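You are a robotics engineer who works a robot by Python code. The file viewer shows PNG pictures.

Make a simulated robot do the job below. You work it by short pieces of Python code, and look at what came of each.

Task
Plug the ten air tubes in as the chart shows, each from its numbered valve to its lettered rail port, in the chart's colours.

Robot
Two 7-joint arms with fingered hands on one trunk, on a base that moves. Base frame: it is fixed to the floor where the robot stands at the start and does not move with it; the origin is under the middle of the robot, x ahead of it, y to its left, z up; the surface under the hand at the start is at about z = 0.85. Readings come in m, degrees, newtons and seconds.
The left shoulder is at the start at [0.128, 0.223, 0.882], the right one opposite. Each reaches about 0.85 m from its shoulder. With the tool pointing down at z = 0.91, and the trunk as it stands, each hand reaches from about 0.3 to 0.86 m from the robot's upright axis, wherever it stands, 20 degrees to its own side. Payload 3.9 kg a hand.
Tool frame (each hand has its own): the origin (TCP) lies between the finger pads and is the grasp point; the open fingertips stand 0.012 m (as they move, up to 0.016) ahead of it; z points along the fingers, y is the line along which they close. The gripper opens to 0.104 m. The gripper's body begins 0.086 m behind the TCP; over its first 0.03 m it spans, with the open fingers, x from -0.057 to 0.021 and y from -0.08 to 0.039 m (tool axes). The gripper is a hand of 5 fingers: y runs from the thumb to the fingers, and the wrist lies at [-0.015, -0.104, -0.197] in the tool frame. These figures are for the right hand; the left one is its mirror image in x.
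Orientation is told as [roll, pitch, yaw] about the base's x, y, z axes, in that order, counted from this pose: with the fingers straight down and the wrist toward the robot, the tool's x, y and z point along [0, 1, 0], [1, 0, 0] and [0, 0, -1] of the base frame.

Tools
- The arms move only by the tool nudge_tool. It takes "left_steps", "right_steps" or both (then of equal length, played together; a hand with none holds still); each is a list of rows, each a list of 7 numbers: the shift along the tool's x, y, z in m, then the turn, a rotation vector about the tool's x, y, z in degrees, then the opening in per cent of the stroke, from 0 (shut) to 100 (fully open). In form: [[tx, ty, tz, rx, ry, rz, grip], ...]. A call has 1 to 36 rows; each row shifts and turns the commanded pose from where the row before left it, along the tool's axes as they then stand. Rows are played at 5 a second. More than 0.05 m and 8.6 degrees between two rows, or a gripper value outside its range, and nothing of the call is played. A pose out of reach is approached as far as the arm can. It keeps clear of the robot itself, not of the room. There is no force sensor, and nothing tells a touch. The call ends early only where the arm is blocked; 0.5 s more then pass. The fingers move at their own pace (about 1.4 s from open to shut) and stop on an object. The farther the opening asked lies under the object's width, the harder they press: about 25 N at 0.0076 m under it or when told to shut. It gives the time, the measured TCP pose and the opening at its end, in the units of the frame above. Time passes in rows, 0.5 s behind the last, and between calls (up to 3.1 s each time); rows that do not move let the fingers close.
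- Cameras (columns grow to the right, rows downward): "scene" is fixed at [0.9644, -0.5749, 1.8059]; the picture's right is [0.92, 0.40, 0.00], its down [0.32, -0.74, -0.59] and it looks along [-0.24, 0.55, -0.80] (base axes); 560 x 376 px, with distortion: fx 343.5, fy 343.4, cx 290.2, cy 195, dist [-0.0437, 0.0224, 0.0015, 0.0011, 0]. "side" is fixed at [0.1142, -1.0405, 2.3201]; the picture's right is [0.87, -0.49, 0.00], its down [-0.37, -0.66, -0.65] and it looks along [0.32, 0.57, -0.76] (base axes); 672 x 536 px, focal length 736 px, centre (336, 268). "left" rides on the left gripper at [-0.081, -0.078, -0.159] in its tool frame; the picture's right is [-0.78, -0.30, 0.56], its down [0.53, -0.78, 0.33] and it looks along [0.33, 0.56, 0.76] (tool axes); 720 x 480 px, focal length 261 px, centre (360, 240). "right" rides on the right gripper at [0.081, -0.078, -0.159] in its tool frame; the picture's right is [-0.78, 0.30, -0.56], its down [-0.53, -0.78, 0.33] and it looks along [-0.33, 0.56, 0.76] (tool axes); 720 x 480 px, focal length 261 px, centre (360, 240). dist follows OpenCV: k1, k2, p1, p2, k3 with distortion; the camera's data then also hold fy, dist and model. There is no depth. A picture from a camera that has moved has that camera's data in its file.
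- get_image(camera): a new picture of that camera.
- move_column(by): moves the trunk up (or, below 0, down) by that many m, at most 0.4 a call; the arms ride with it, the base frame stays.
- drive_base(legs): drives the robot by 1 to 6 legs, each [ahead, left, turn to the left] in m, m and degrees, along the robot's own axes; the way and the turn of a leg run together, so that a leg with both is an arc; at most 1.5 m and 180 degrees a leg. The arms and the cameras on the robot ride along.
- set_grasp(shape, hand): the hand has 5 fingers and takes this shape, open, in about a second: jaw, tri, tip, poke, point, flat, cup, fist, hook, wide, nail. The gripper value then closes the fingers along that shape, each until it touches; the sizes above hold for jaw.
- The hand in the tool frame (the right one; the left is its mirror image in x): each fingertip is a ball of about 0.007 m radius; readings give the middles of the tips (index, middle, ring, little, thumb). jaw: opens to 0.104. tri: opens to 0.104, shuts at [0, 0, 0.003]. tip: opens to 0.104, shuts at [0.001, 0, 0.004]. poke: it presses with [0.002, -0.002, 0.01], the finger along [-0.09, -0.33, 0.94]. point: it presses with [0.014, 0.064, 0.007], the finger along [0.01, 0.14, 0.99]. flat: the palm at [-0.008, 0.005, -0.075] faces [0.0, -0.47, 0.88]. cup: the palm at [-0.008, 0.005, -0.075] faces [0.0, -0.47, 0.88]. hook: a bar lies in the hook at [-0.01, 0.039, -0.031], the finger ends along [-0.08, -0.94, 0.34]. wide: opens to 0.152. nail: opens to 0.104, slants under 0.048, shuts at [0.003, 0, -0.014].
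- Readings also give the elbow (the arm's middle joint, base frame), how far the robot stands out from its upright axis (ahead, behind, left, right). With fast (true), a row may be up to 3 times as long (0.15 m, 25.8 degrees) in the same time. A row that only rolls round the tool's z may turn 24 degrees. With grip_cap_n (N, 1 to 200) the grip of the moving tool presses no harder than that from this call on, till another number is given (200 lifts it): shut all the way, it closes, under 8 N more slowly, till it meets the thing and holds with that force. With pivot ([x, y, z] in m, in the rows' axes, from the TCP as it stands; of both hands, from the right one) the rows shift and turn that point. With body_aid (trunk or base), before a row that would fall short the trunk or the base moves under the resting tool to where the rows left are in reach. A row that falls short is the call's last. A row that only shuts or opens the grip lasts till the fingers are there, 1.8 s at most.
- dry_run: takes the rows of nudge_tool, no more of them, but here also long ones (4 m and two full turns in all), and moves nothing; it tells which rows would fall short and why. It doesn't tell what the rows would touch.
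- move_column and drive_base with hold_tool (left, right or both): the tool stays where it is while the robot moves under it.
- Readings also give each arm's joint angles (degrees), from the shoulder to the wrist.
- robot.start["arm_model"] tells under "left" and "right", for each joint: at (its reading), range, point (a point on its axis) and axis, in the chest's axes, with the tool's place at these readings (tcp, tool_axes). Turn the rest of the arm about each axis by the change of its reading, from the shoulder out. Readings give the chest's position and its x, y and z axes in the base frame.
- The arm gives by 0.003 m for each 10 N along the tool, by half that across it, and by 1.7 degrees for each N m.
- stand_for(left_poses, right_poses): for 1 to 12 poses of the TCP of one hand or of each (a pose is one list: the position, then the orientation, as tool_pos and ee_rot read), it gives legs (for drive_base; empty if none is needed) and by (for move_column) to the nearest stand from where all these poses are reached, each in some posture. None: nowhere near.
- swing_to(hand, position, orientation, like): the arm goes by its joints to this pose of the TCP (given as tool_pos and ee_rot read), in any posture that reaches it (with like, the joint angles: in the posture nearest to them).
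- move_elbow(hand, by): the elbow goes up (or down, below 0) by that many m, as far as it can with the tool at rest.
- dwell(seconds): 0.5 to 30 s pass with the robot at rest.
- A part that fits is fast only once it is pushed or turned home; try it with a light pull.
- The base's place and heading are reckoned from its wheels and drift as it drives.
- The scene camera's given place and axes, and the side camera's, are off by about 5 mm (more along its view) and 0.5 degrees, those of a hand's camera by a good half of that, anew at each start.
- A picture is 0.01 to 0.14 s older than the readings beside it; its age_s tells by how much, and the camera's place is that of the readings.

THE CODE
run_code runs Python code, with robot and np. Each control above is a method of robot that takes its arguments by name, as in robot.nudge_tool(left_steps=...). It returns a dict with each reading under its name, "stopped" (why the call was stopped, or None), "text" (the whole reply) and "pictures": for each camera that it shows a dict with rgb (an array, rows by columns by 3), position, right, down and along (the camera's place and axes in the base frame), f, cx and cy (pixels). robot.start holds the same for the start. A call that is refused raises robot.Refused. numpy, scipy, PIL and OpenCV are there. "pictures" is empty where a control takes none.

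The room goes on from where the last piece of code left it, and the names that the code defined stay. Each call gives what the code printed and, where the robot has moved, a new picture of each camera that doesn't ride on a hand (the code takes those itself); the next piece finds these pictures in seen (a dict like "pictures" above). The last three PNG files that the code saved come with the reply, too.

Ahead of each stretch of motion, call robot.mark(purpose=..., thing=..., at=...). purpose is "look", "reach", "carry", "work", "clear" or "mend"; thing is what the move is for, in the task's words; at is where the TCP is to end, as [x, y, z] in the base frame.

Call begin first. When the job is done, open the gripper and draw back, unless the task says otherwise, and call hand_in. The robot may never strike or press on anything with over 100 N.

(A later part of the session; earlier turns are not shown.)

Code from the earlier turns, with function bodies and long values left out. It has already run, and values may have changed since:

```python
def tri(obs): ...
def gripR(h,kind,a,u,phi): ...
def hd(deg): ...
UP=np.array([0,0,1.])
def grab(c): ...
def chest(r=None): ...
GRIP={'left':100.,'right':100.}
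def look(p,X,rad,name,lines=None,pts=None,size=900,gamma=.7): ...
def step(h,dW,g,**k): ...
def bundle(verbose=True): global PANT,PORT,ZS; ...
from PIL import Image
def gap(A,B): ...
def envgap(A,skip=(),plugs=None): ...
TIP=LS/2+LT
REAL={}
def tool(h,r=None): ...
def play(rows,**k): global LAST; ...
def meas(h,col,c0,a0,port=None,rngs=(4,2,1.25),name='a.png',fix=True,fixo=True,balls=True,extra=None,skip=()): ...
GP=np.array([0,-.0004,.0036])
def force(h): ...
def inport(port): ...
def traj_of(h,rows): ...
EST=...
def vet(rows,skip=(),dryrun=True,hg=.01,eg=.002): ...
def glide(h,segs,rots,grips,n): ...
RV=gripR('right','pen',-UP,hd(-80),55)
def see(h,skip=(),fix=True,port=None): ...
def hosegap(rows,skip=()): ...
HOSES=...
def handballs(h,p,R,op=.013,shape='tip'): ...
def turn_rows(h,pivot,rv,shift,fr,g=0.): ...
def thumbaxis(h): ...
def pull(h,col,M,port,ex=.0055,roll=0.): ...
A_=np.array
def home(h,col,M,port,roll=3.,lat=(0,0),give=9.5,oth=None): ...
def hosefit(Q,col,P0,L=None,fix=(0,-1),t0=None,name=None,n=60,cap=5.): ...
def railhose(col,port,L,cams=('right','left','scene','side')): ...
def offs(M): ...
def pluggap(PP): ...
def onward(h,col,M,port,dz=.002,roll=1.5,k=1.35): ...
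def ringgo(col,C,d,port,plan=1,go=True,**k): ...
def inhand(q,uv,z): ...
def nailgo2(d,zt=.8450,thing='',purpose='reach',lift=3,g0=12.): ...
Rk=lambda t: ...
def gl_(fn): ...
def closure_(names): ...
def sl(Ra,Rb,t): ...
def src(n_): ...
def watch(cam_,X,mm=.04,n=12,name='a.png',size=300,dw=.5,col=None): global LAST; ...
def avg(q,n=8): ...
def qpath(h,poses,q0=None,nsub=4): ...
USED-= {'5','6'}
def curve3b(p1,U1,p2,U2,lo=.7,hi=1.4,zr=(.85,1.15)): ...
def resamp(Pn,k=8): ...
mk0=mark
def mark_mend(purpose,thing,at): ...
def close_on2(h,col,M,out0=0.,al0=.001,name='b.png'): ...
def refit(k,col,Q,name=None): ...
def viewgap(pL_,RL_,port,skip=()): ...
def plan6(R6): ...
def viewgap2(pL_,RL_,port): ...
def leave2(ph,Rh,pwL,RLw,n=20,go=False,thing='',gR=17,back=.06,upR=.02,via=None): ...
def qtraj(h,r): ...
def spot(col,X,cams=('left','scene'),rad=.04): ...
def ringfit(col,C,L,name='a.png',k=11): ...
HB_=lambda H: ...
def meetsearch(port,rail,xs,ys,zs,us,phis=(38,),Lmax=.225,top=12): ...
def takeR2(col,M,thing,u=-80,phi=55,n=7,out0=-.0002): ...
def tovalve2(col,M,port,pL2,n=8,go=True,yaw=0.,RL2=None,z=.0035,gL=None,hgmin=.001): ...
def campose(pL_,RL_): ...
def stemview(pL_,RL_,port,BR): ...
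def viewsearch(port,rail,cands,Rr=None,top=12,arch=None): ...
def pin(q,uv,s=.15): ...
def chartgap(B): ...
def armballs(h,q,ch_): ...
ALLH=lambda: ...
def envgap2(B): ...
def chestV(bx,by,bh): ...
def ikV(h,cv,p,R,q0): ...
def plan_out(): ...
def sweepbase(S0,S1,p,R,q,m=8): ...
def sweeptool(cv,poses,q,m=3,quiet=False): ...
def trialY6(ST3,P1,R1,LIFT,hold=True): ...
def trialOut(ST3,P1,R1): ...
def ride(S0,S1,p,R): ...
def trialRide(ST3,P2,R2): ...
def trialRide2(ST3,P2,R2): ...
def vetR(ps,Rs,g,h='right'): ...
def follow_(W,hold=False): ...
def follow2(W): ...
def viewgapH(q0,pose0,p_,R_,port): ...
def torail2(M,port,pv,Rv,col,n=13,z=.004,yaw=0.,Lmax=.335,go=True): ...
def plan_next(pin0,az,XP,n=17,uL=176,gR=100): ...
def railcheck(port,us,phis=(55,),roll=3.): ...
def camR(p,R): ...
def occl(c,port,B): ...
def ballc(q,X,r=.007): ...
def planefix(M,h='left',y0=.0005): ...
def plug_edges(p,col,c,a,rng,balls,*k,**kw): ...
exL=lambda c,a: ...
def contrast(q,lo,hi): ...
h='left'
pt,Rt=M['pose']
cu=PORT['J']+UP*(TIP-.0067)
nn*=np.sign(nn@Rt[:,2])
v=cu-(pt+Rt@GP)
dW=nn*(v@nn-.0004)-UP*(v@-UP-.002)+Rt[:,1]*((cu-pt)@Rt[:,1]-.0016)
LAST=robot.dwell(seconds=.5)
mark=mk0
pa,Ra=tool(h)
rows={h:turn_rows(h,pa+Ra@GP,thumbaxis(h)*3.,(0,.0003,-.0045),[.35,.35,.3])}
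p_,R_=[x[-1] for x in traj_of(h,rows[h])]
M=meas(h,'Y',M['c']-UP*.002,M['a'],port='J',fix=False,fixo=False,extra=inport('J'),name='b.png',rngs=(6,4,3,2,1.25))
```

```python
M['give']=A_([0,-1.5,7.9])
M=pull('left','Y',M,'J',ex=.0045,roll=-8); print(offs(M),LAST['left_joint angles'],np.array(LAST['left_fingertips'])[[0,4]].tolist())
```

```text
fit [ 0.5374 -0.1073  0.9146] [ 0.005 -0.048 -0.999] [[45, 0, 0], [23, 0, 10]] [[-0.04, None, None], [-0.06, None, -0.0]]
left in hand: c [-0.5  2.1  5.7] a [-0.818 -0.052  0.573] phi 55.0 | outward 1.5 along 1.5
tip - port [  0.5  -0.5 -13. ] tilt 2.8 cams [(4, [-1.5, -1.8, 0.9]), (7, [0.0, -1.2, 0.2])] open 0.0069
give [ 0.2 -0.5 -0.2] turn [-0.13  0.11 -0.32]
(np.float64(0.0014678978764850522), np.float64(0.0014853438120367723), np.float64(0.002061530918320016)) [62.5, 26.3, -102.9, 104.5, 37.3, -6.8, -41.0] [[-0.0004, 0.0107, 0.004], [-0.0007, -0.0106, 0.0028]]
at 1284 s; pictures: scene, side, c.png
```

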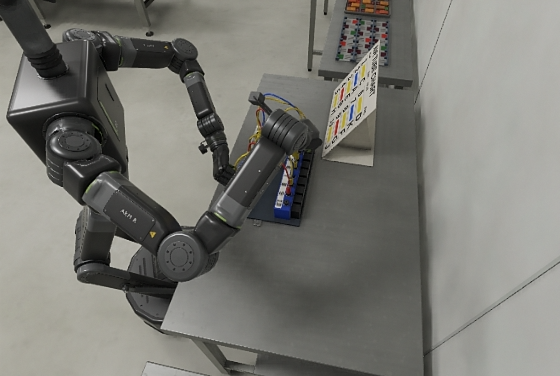

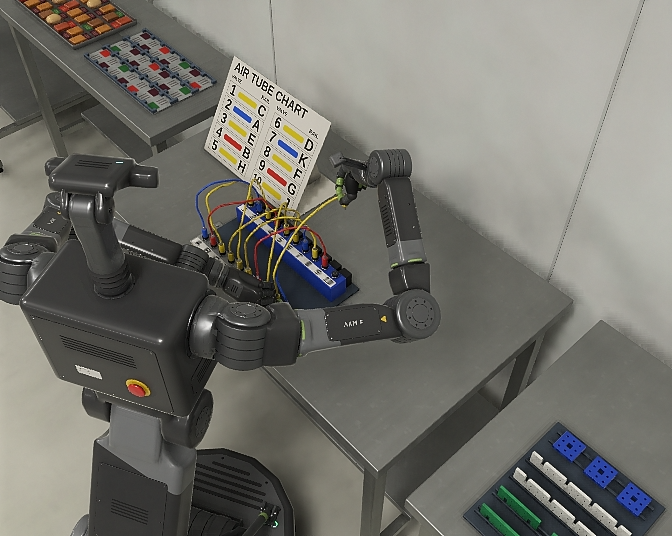

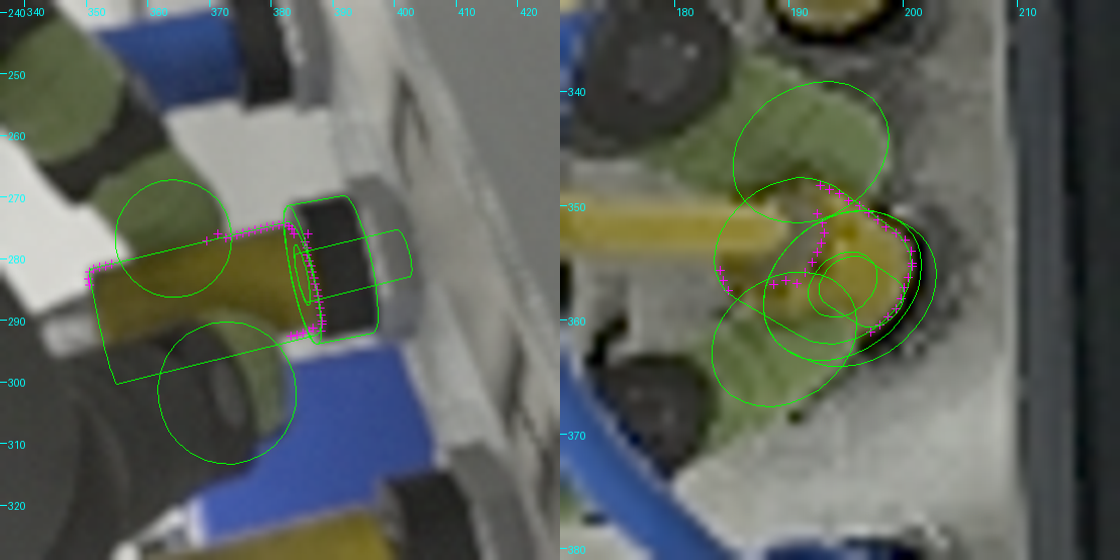

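```python
play({h:[step(h,(0,0,.0012),0),step(h,(0,0,.0008),0)]})
M=meas(h,'Y',PORT['J']+UP*.0125,-UP,port='J',fix=False,fixo=False,extra=inport('J'),name='c.png',rngs=(4,3,2,1.25)); M['give']=force(h); print(offs(M),np.array(LAST['left_fingertips'])[[0,4]].tolist())
USED.add('J')
C=railhose('Y','J',.342); print(C[::3].round(3).tolist())
```

```text
fit [ 0.5376 -0.1067  0.9146] [-0.003 -0.068 -0.998] [[45, 0, 0], [25, 0, 11]] [[-0.05, None, None], [-0.07, None, -0.03]]
left in hand: c [-1.2  1.9  5.7] a [-0.819 -0.03   0.572] phi 55.1 | outward 1.0 along 2.1
tip - port [  0.5  -0.4 -12.9] tilt 3.9 cams [(3, [-1.3, -1.6, -0.2]), (6, [-0.4, -0.9, 0.2])] open 0.0069
give [ 0.9 -0.1 -1.5] turn [-0.06  0.22 -0.33]
(np.float64(0.000995893592884538), np.float64(0.0021074719472179318), np.float64(0.0018500641468013812)) [[-0.0004, 0.0107, 0.004], [-0.0029, -0.0114, 0.0031]]
length 0.354 seen [59, 0, 36, 54]
[[0.537, -0.108, 0.934], [0.535, -0.108, 0.952], [0.53, -0.108, 0.97], [0.526, -0.109, 0.989], [0.525, -0.11, 1.007], [0.529, -0.111, 1.023], [0.538, -0.112, 1.039], [0.549, -0.112, 1.053], [0.561, -0.11, 1.067], [0.571, -0.106, 1.081], [0.582, -0.1, 1.094], [0.592, -0.095, 1.107], [0.604, -0.092, 1.121], [0.615, -0.09, 1.134], [0.628, -0.092, 1.147], [0.641, -0.096, 1.158], [0.654, -0.103, 1.166], [0.668, -0.112, 1.171], [0.682, -0.123, 1.174], [0.696, -0.136, 1.175]]
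at 1284 s; pictures: scene, side, c.png, a.png
```

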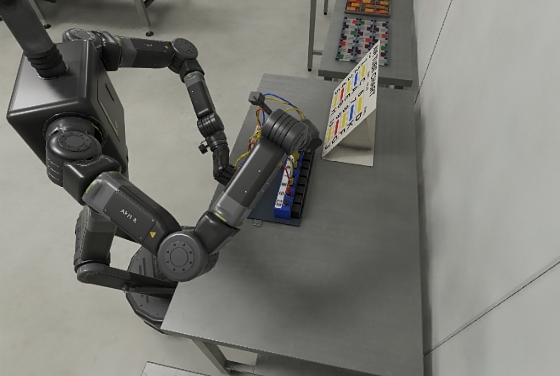

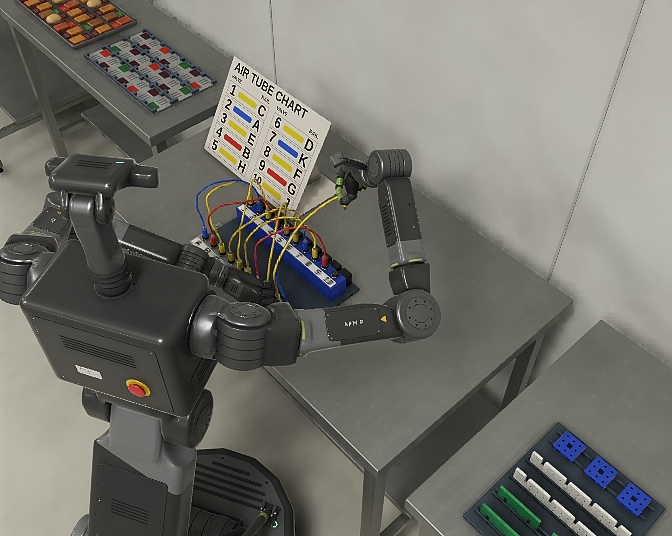

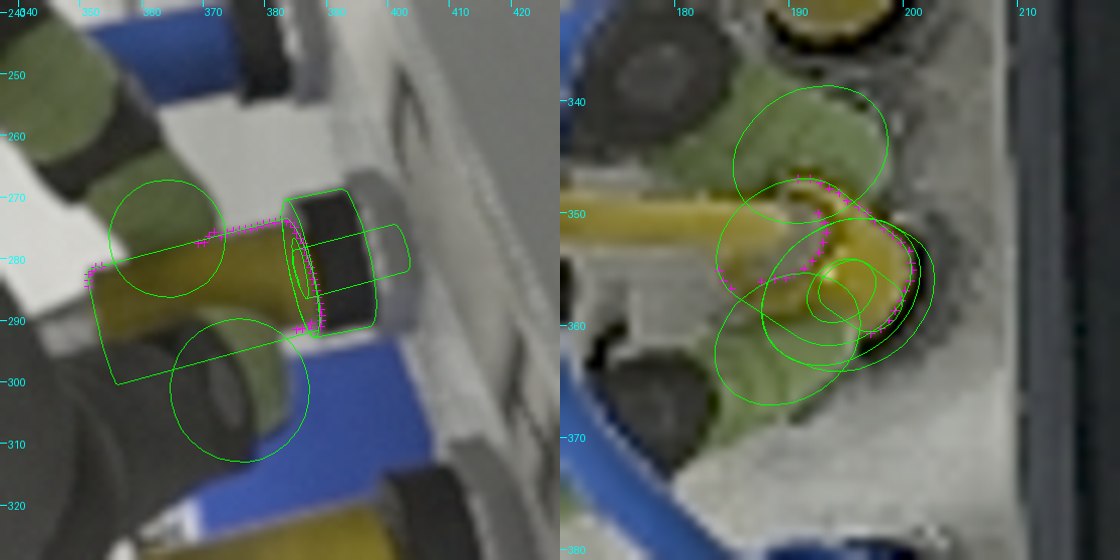

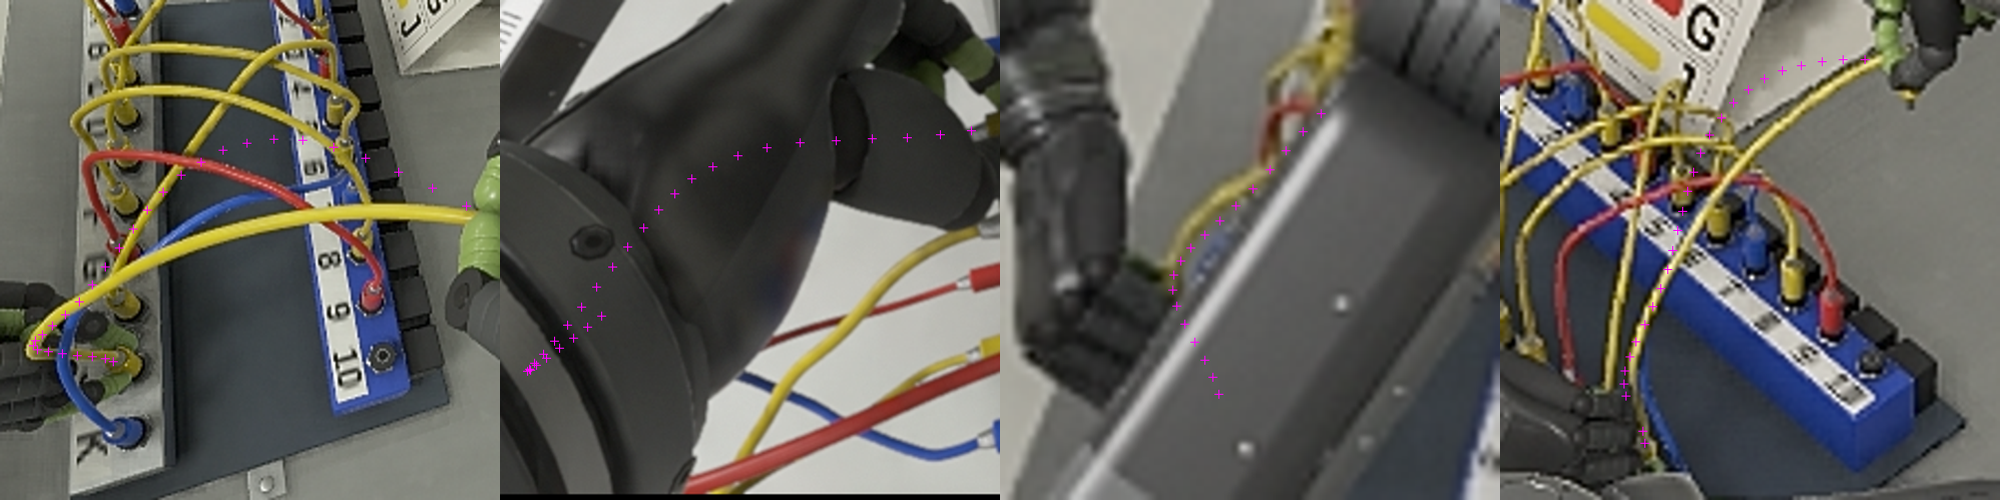

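```python
Q=[see('right',fix=True),avg(grab('side'),4)]; pR_,RR=REAL['right']; clamp=pR_+RR@[.003,0,-.007]
P0=A_([PORT['J']+UP*.032,[.530,-.109,.978],[.528,-.111,1.02],[.548,-.115,1.062],[.582,-.12,1.1],[.62,-.124,1.132],[.662,-.132,1.157],clamp])
C=hosefit(Q,'Y',resamp(P0,9)[0],L=.338,t0=UP,name='a.png'); print(C[::3].round(3).tolist())
```

```text
length 0.336 seen [59, 55]
[[0.537, -0.108, 0.934], [0.536, -0.108, 0.951], [0.534, -0.108, 0.968], [0.531, -0.11, 0.985], [0.528, -0.112, 1.002], [0.529, -0.114, 1.019], [0.534, -0.115, 1.035], [0.541, -0.115, 1.05], [0.55, -0.115, 1.065], [0.56, -0.116, 1.079], [0.57, -0.118, 1.092], [0.581, -0.118, 1.105], [0.593, -0.119, 1.117], [0.606, -0.12, 1.129], [0.62, -0.121, 1.139], [0.634, -0.123, 1.148], [0.649, -0.126, 1.156], [0.664, -0.13, 1.163], [0.679, -0.135, 1.168], [0.695, -0.141, 1.173]]
at 1284 s; pictures: a.png
```

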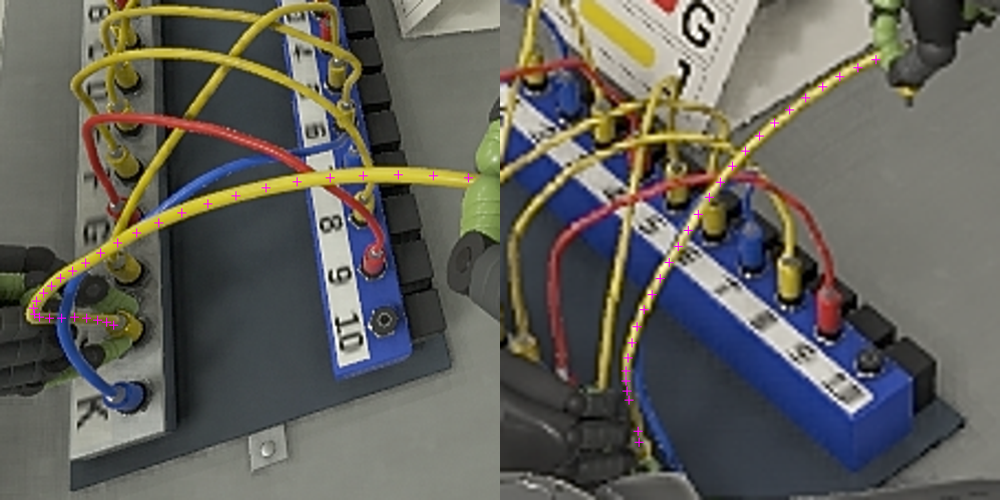

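```python
Hn=refit('7','B',[Q[0],Q[1],see('left',fix=False)],name='r7.png'); print(Hn[::6].round(3).tolist()); HOSES['7']=Hn
for u in (165,170):
    print('u',u); ringgo('Y',C,.11,'J',plan=2,u=u,go=False)
```

```text
length 0.349 seen [60, 60, 20]
[[0.537, -0.146, 0.934], [0.534, -0.136, 0.968], [0.534, -0.121, 1.001], [0.546, -0.113, 1.033], [0.57, -0.099, 1.057], [0.602, -0.084, 1.067], [0.636, -0.077, 1.061], [0.661, -0.065, 1.042], [0.674, -0.047, 1.014], [0.684, -0.036, 0.983]]
u 165
ring at [ 0.609 -0.12   1.131] tangent [ 0.78 -0.07  0.62] az -5
14 rows; hands gap 0.065 at 13 env {'left': (-0.001, 0)}
  left margin 19.0 joint 4 jump 21.0 min|q6| 7.0 err 0.0002 end [97, 11, -97, 89, 120, -35, -84] row max 0.041 3.7
  hoses {'left': (0.005, 0, '7')}
[0.003, 0.008, 0.02, 0.024, 0.027, 0.03, 0.04, 0.054, 0.058, 0.048, 0.029, 0.015, 0.015, 0.009]
u 170
ring at [ 0.609 -0.12   1.131] tangent [ 0.78 -0.07  0.62] az -5
14 rows; hands gap 0.063 at 13 env {'left': (-0.001, 0)}
  left margin 18.0 joint 4 jump 16.0 min|q6| 7.0 err 0.0002 end [97, 11, -97, 92, 110, -33, -71] row max 0.041 3.5
  hoses {'left': (0.005, 0, '7')}
[0.003, 0.008, 0.02, 0.024, 0.027, 0.029, 0.04, 0.053, 0.059, 0.049, 0.029, 0.016, 0.015, 0.009]
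at 1284 s; pictures: scene, side, r7.png
```

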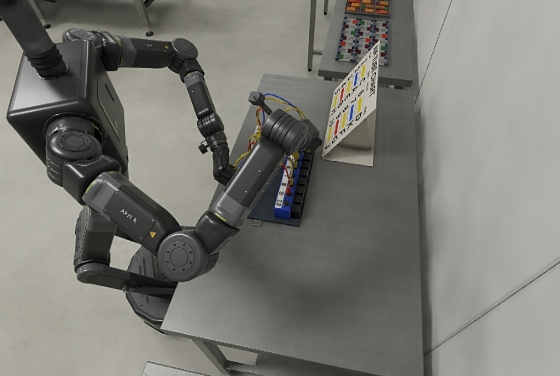

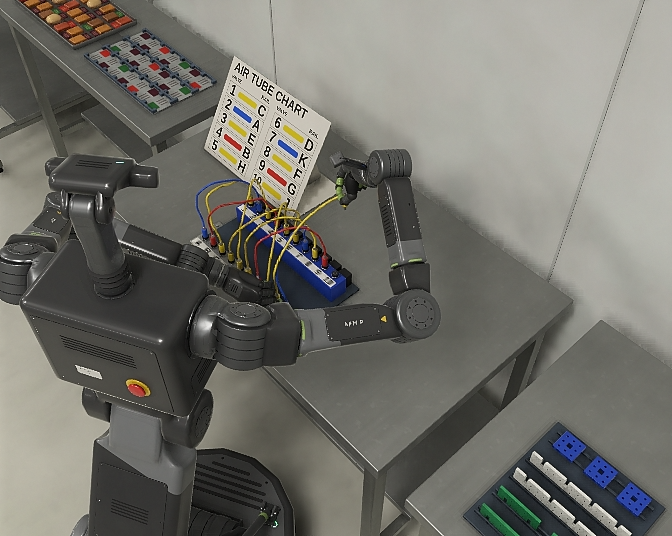

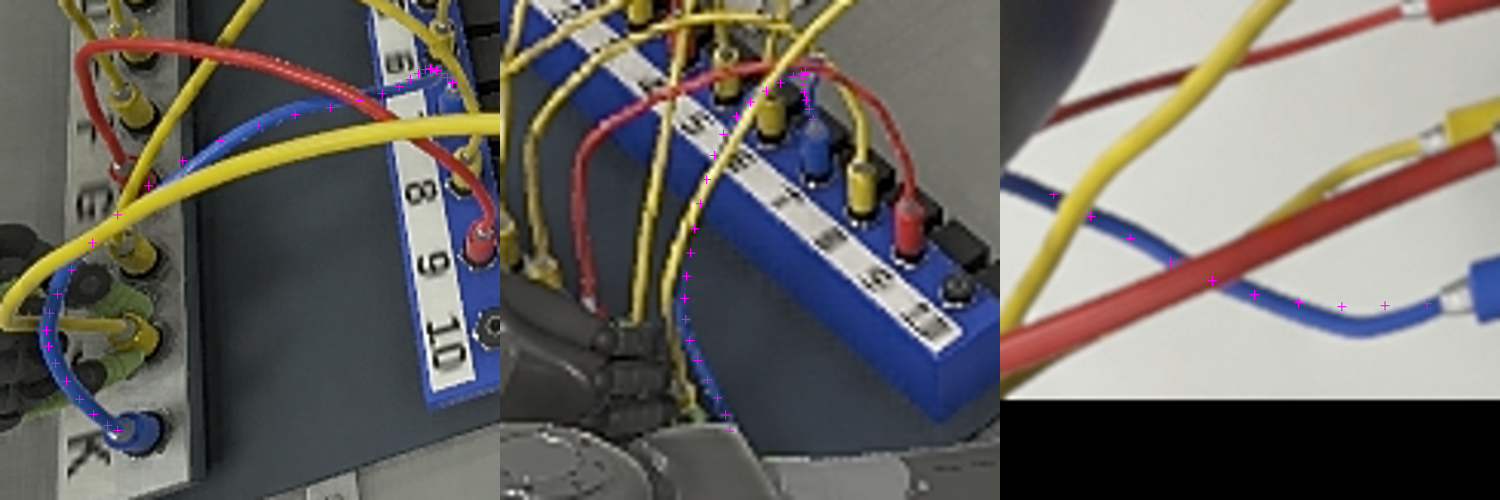

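```python
yz=ringgo('Y',C,.11,'J',plan=2,u=170,deep=.023,go=True)
C2,yz,Q=ringfit('Y',C,.338)
```

```text
ring at [ 0.609 -0.12   1.131] tangent [ 0.78 -0.07  0.62] az -5
14 rows; hands gap 0.058 at 13 env {'left': (-0.001, 0)}
  left margin 18.0 joint 4 jump 18.0 min|q6| 7.0 err 0.0002 end [96, 11, -97, 91, 110, -33, -72] row max 0.042 3.6
  hoses {'left': (0.005, 0, '7')}
[0.003, 0.008, 0.02, 0.025, 0.027, 0.03, 0.041, 0.054, 0.058, 0.046, 0.027, 0.014, 0.011, 0.003]
hose at y,z [ -0.1 -13.6] shift -2 6 err 4.44
length 0.339 seen [43, 16, 31, 45]
[[-24.0, 1.9, -11.7], [-18.2, 1.7, -11.7], [-12.4, 1.5, -11.7], [-6.6, 1.2, -11.6], [-0.8, 0.9, -11.4], [4.9, 0.5, -11.1], [10.6, 0.1, -10.7], [16.3, -0.4, -10.2], [22.0, -0.8, -9.6]]
yz [  0.8 -11.3]
at 1289 s; pictures: scene, side, b.png, a.png
```

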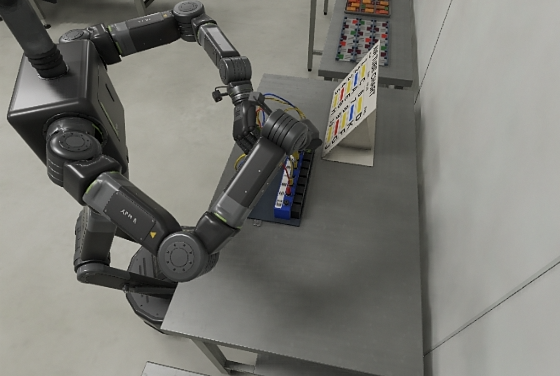

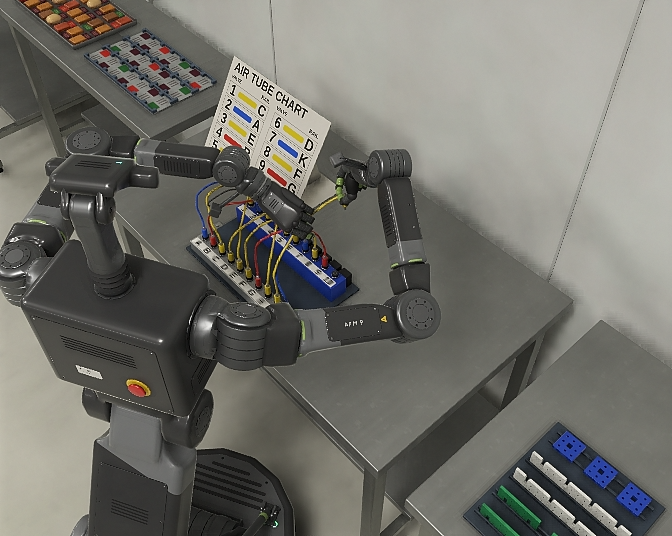

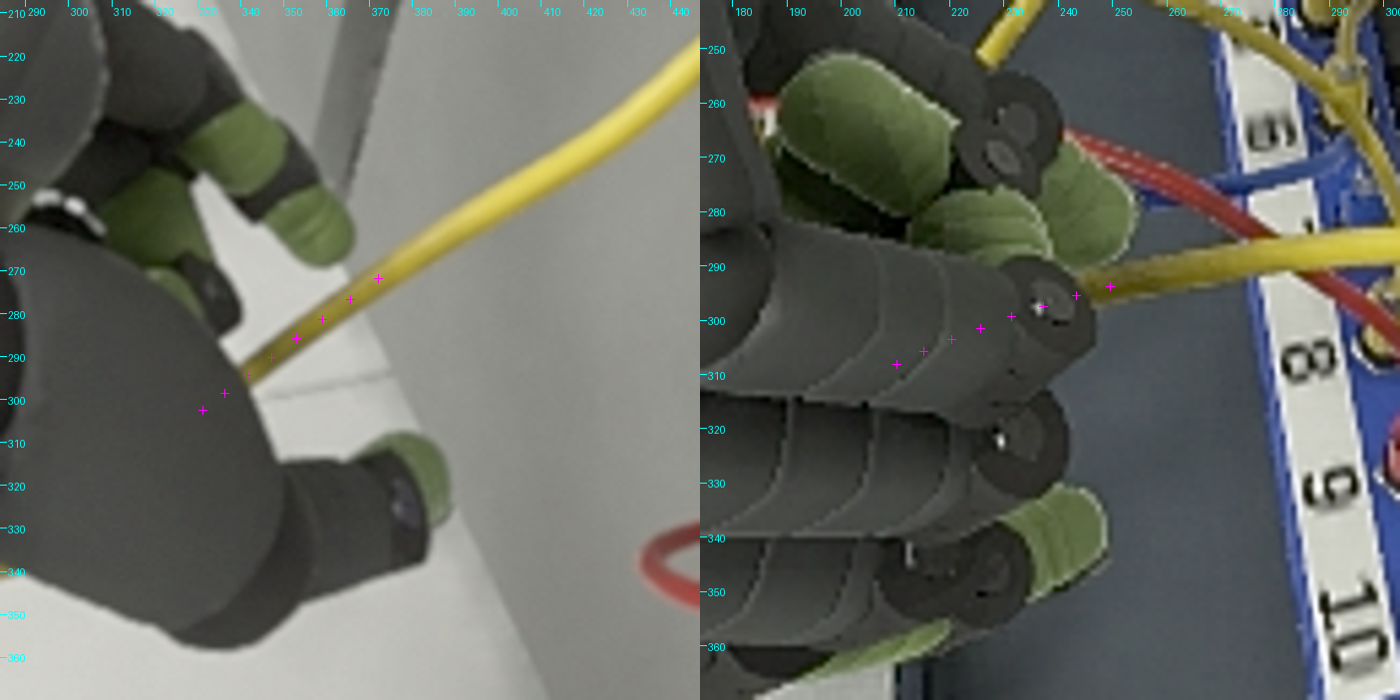

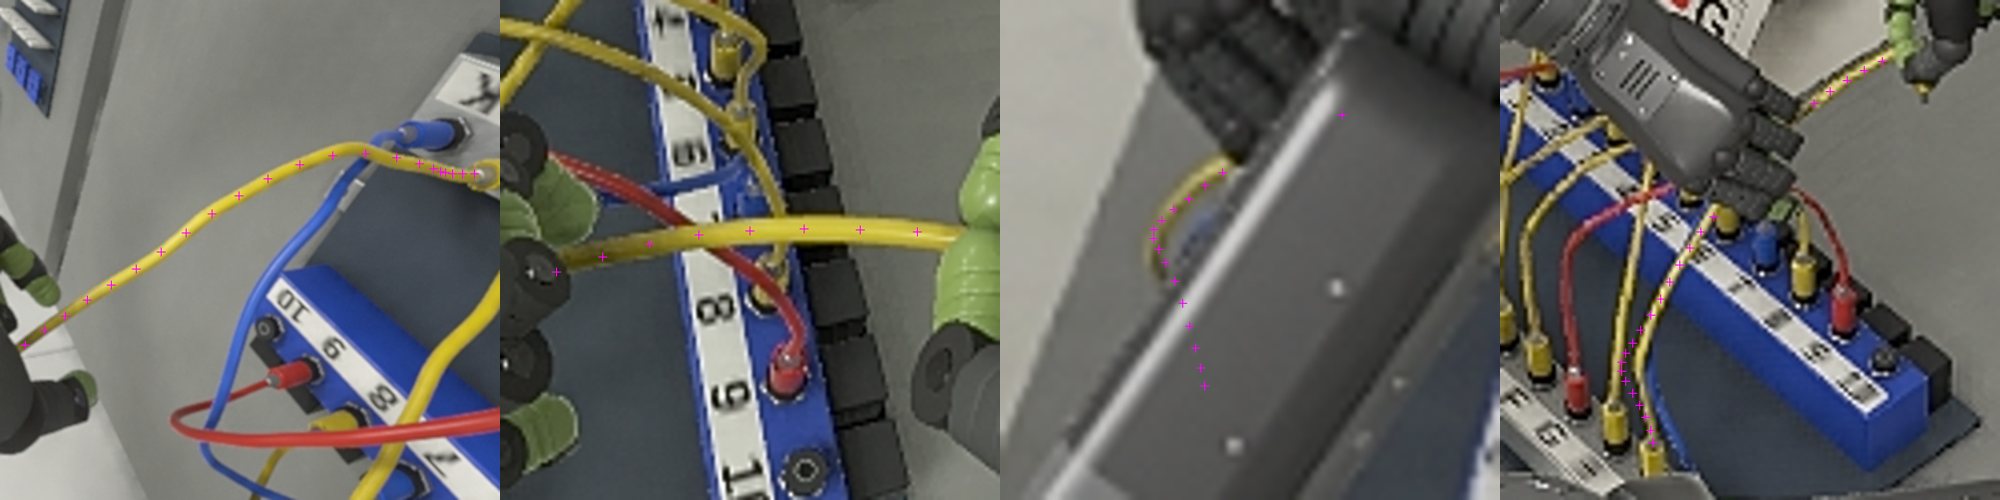

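```python
C=C2
p,R=tool('left'); mark('reach','yellow tube, hose for the hand-over',p+R@[0,0,.002])
play({'left':[[0,0,.002,0,0,0,28],[0,0,0,0,0,0,0]]},grip_cap_n=8)
C2,yz,Q=ringfit('Y',C,.338)
print(np.array(LAST['left_fingertips'])[[0,4]].tolist())
Q4=[see('right',fix=False),see('left',fix=False)]; Q4pose=REAL['left']
pL2=A_([.648,-.128,1.105]); RL2=gripR('left','rev',-UP,hd(163),38)
pL,RL=tool('left'); pr,Rr_=tool('right'); ring0=pL+RL@[0,0,-.014]; ring2=pL2+RL2@[0,0,-.014]; cl0=pr+Rr_@[.003,0,-.007]
R2_=sl(Rr_,RV,.55); p2=ring2+[.082,-.036,-.022]-R2_@[.003,0,-.007]; n=9
rows={'left':glide('left',[(pL2-pL,0,n,4)],[(RL2,0,n,4)],[(n,0)],n),'right':glide('right',[(p2-pr,0,n,4)],[(R2_,0,n,4)],[(n,0)],n)}
TL=traj_of('left',rows['left']); TR=traj_of('right',rows['right'])
print([round(float(np.linalg.norm(a+b@[0,0,-.014]-c-d@[.003,0,-.007])),3) for a,b,c,d in zip(*TL,*TR)],[round(float(np.linalg.norm(a+b@[0,0,-.014]-PORT['J']-UP*.032)),3) for a,b in zip(*TL)])
print(vet(rows),hosegap(rows),viewgap2(pL2,RL2,'10'))
B=handballs('right',p2,R2_,.104); print(gap(B,handballs('left',pL2,RL2,.004)),gap(B,ALLH()))
XP=pL2+[.062,-.033,-.078]; pw=XP-RV@GP-RV[:,2]*.055; AH=ALLH()
q=sweeptool(chest(),[(pr,Rr_),(p2,R2_),(pw,RV),(XP-RV@GP,RV),(PORT['10']+UP*.03-RV@GP,RV),(PORT['10']+UP*.012-RV@GP,RV)],np.radians(LAST['right_joint angles']),m=6)
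```

```text
length 0.339 seen [40, 16, 33, 45]
[[-25.0, 1.2, -14.0], [-19.2, 0.6, -14.0], [-13.5, 0.0, -13.8], [-7.7, -0.6, -13.6], [-2.0, -1.2, -13.2], [3.8, -1.8, -12.8], [9.5, -2.3, -12.1], [15.2, -2.6, -11.4], [20.9, -2.8, -10.6]]
yz [ -1.4 -13.1]
[[-0.0025, 0.0045, 0.0043], [0.0003, -0.0078, 0.0025]]
[0.105, 0.103, 0.099, 0.095, 0.092, 0.091, 0.091, 0.092, 0.092] [0.207, 0.207, 0.207, 0.208, 0.208, 0.209, 0.209, 0.21, 0.21]
9 rows; hands gap 0.053 at 6 env {'left': (0.143, 8), 'right': (0.13, 8)}
  left margin 29.0 joint 2 jump 3.0 min|q6| 37.0 err 0.0001 end [88, 6, -86, 78, 113, -48, -87] row max 0.006 1.5
  right margin 33.0 joint 6 jump 6.0 min|q6| 51.0 err 0.0002 end [37, 64, -30, 104, 86, -51, 34] row max 0.017 6.1
  hoses {'left': (0.042, 8, '9'), 'right': (0.076, 8, '9')}
True 0.042 {'7': -8, '9': 21}
0.042845939841097636 0.08770118488085912
   [ 0.721 -0.159  1.087] [37, 64, -30, 104, 86, -51, 34] 0.0 hoses 0.077 chart 0.298 elbow [ 0.51 -0.57  1.16]
   [ 0.719 -0.208  1.061] [12, 79, -24, 112, 80, -21, 62] 0.0001 hoses 0.08 chart 0.306 elbow [ 0.46 -0.63  1.2 ]
   [ 0.711 -0.164  1.029] [15, 67, -26, 112, 62, -27, 71] 0.0002 hoses 0.055 chart 0.298 elbow [ 0.47 -0.6   1.14]
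   [ 0.693 -0.149  0.956] [9, 59, -28, 108, 52, -23, 71] 0.0 hoses 0.029 chart 0.275 elbow [ 0.45 -0.58  1.09]
   [ 0.693 -0.149  0.938] [9, 57, -30, 105, 52, -20, 69] 0.0 hoses 0.03 chart 0.272 elbow [ 0.45 -0.58  1.09]
at 1291 s; pictures: scene, side, a.png
```

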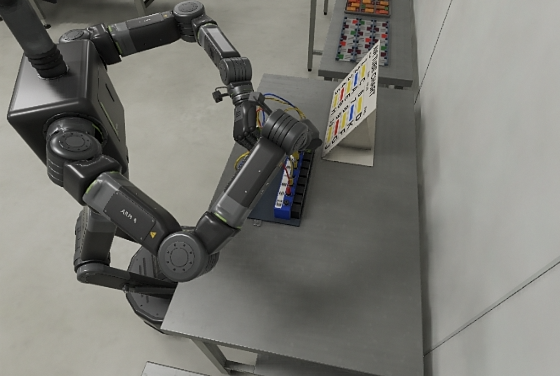

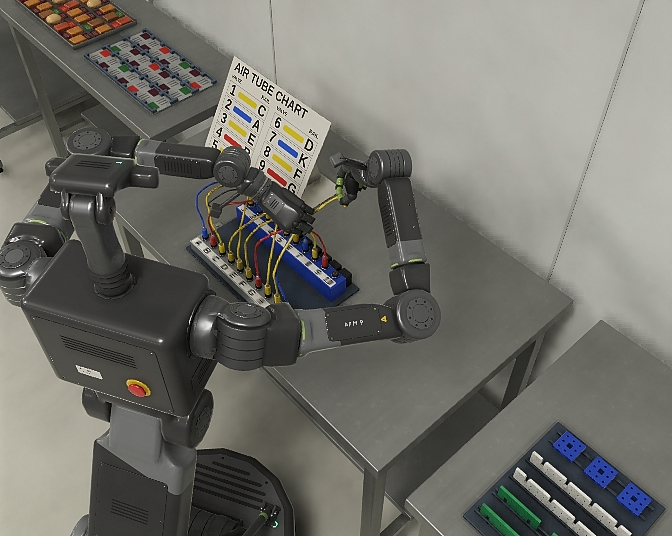

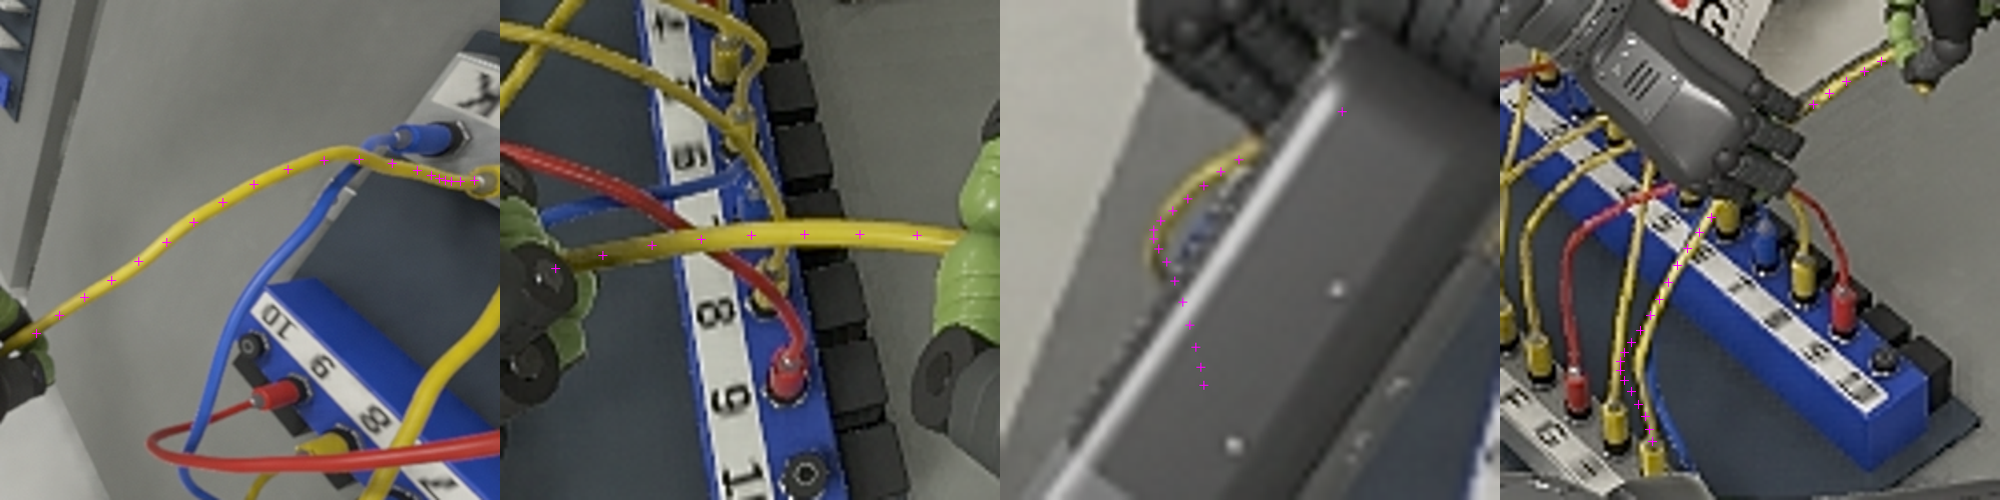

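```python
mark('carry','yellow tube, free end towards valve 10',p2); play(rows)
Q=[see('left',fix=False),see('right',fix=False)]; p,R=REAL['left']
ims=[look(q,p,.07*q['f']/np.linalg.norm(p-q['position']),None,size=700,gamma=.7).resize((700,700)) for q in Q]
W_=Image.new('RGB',(1440,1180)); [W_.paste(Image.fromarray(q['rgb']),(720*j,0)) for j,q in enumerate(Q)]; [W_.paste(i,(720*j,480)) for j,i in enumerate(ims)]; W_.save('a.png')
print(np.array(LAST['left_fingertips'])[[0,4]].tolist(),LAST['right_joint angles'])
```

```text
[[-0.0023, 0.003, 0.0039], [0.0012, -0.0068, 0.0035]] [38.1, 64.5, -32.0, 103.4, 87.1, -49.7, 34.0]
at 1294 s; pictures: scene, side, a.png
```

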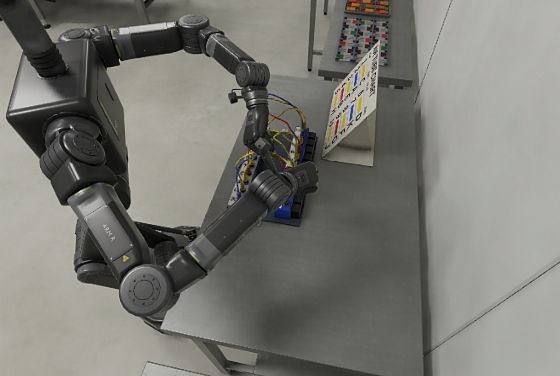

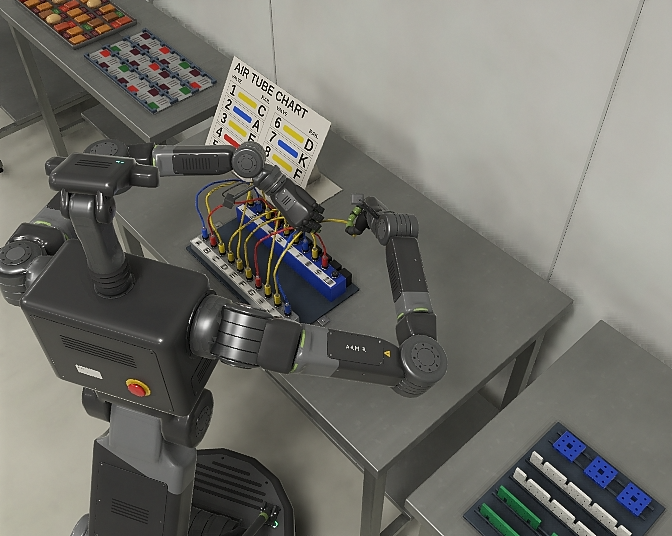

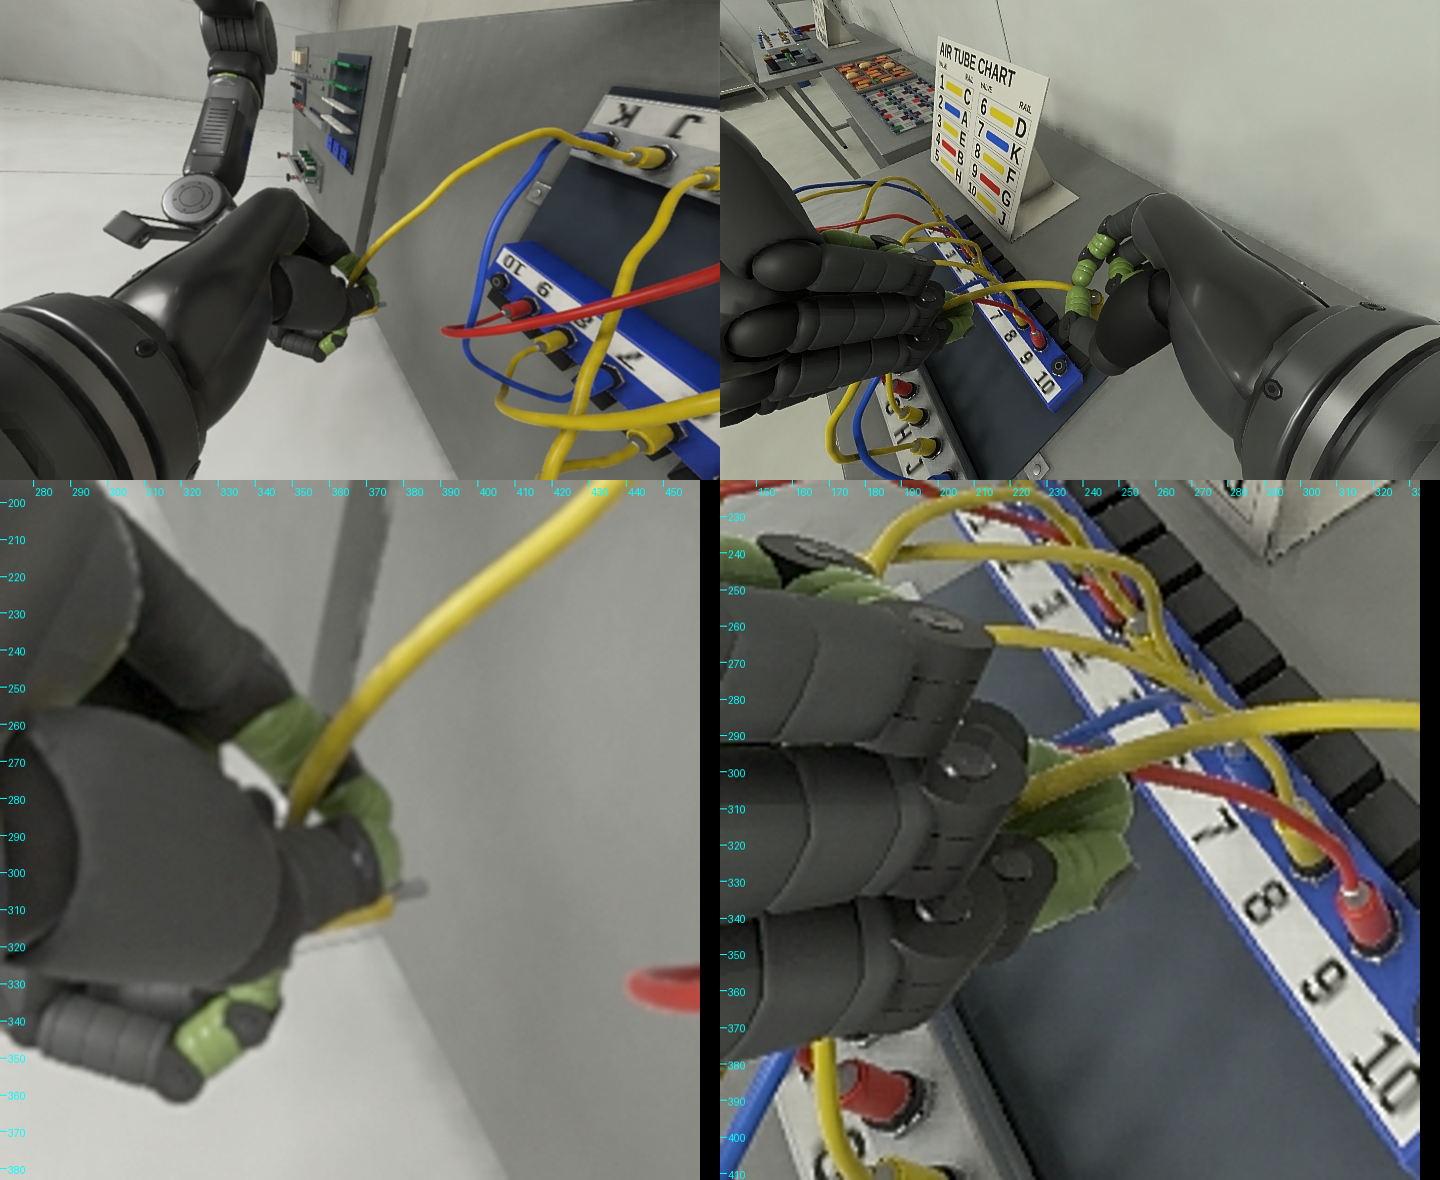

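```python
XP=pL2+[.064,-.03,-.076]; pw=XP-RV@GP-RV[:,2]*.055; n=7
mark('reach','yellow tube, free plug',pw)
LAST=robot.set_grasp(shape='tip',hand='right'); GRIP['right']=100; EST['right']=None
pr,Rr_=tool('right')
rows={'right':glide('right',[(np.r_[(pw-pr)[:2],0],0,n-1,3),(UP*(pw[2]-pr[2]),1,n-1,3)],[(RV,0,n,3)],[(n,42)],n)}
if vet(rows) and hosegap(rows)>.01:
    play(rows,grip_cap_n=8)
    LAST=robot.dwell(seconds=4)
Q=[see('left',fix=False),see('right',fix=False)]
W_=Image.new('RGB',(1440,480)); [W_.paste(Image.fromarray(q['rgb']),(720*j,0)) for j,q in enumerate(Q)]; W_.save('a.png'); print(LAST['right_joint angles'])
```

```text
7 rows; hands gap 0.041 at 0 env {'right': (0.133, 6)}
  right margin 32.0 joint 4 jump 8.0 min|q6| 21.0 err 0.0001 end [15, 79, -27, 112, 79, -21, 63] row max 0.015 6.2
  hoses {'right': (0.086, 0, '9')}
[14.6, 79.5, -27.3, 111.8, 80.4, -19.7, 62.0]
at 1301 s; pictures: scene, side, a.png
```

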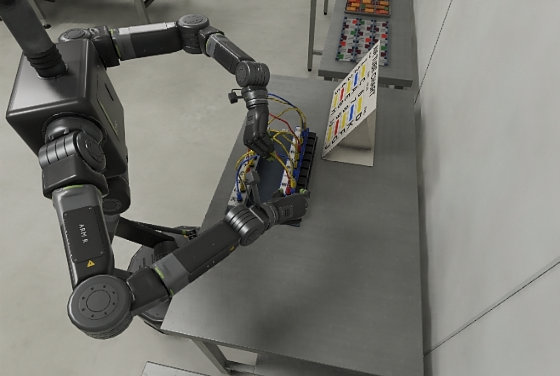

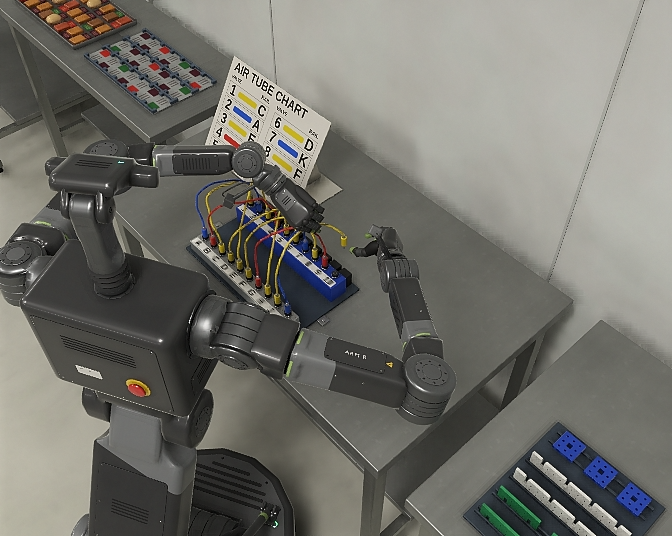

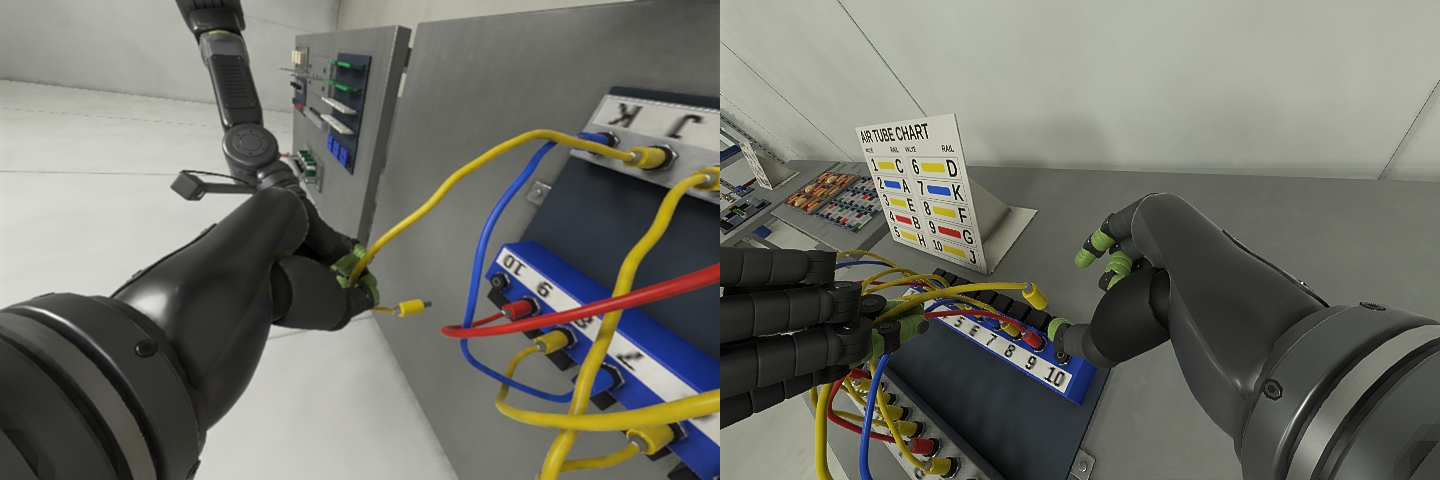

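```python
X,r_=tri([(Q[0],(411,308)),(Q[1],(1035-720,296))]); print(X.round(4),r_.round(1))
M=meas('right','Y',X,-UP,rngs=(8,5,3,2,1.25),name='a.png')
LAST=robot.dwell(seconds=.7)
M=meas('right','Y',M['c'],M['a'],rngs=(5,3,2,1.25),name='a.png')
```

```text
[ 0.715  -0.1511  1.0296] [-0.3  0.5  0.1  0.5]
fit [ 0.7146 -0.152   1.0303] [-0.002 -0.    -1.   ] [[67, 16, 13], [66, 24, 9]] [[0.0, 0.07, -0.14], [-0.28, -0.11, -0.36]]
right in hand: c [ 4.   5.3 64. ] a [-0.821 -0.002  0.571] phi 55.2 | outward 51.9 along 31.2
cams [(7, [1.0, -1.2, 2.0]), (6, [-0.8, -0.7, -0.2])] open 0.0437
fit [ 0.7146 -0.152   1.0303] [-0.003 -0.001 -1.   ] [[67, 17, 14], [66, 24, 10]] [[-0.01, 0.22, -0.02], [-0.27, -0.08, -0.28]]
right in hand: c [ 4.   5.3 64.1] a [-0.821 -0.003  0.571] phi 55.2 | outward 51.9 along 31.2
cams [(7, [1.0, -1.2, 2.0]), (6, [-0.8, -0.7, -0.2])] open 0.0437
at 1302 s; pictures: scene, side, a.png
```

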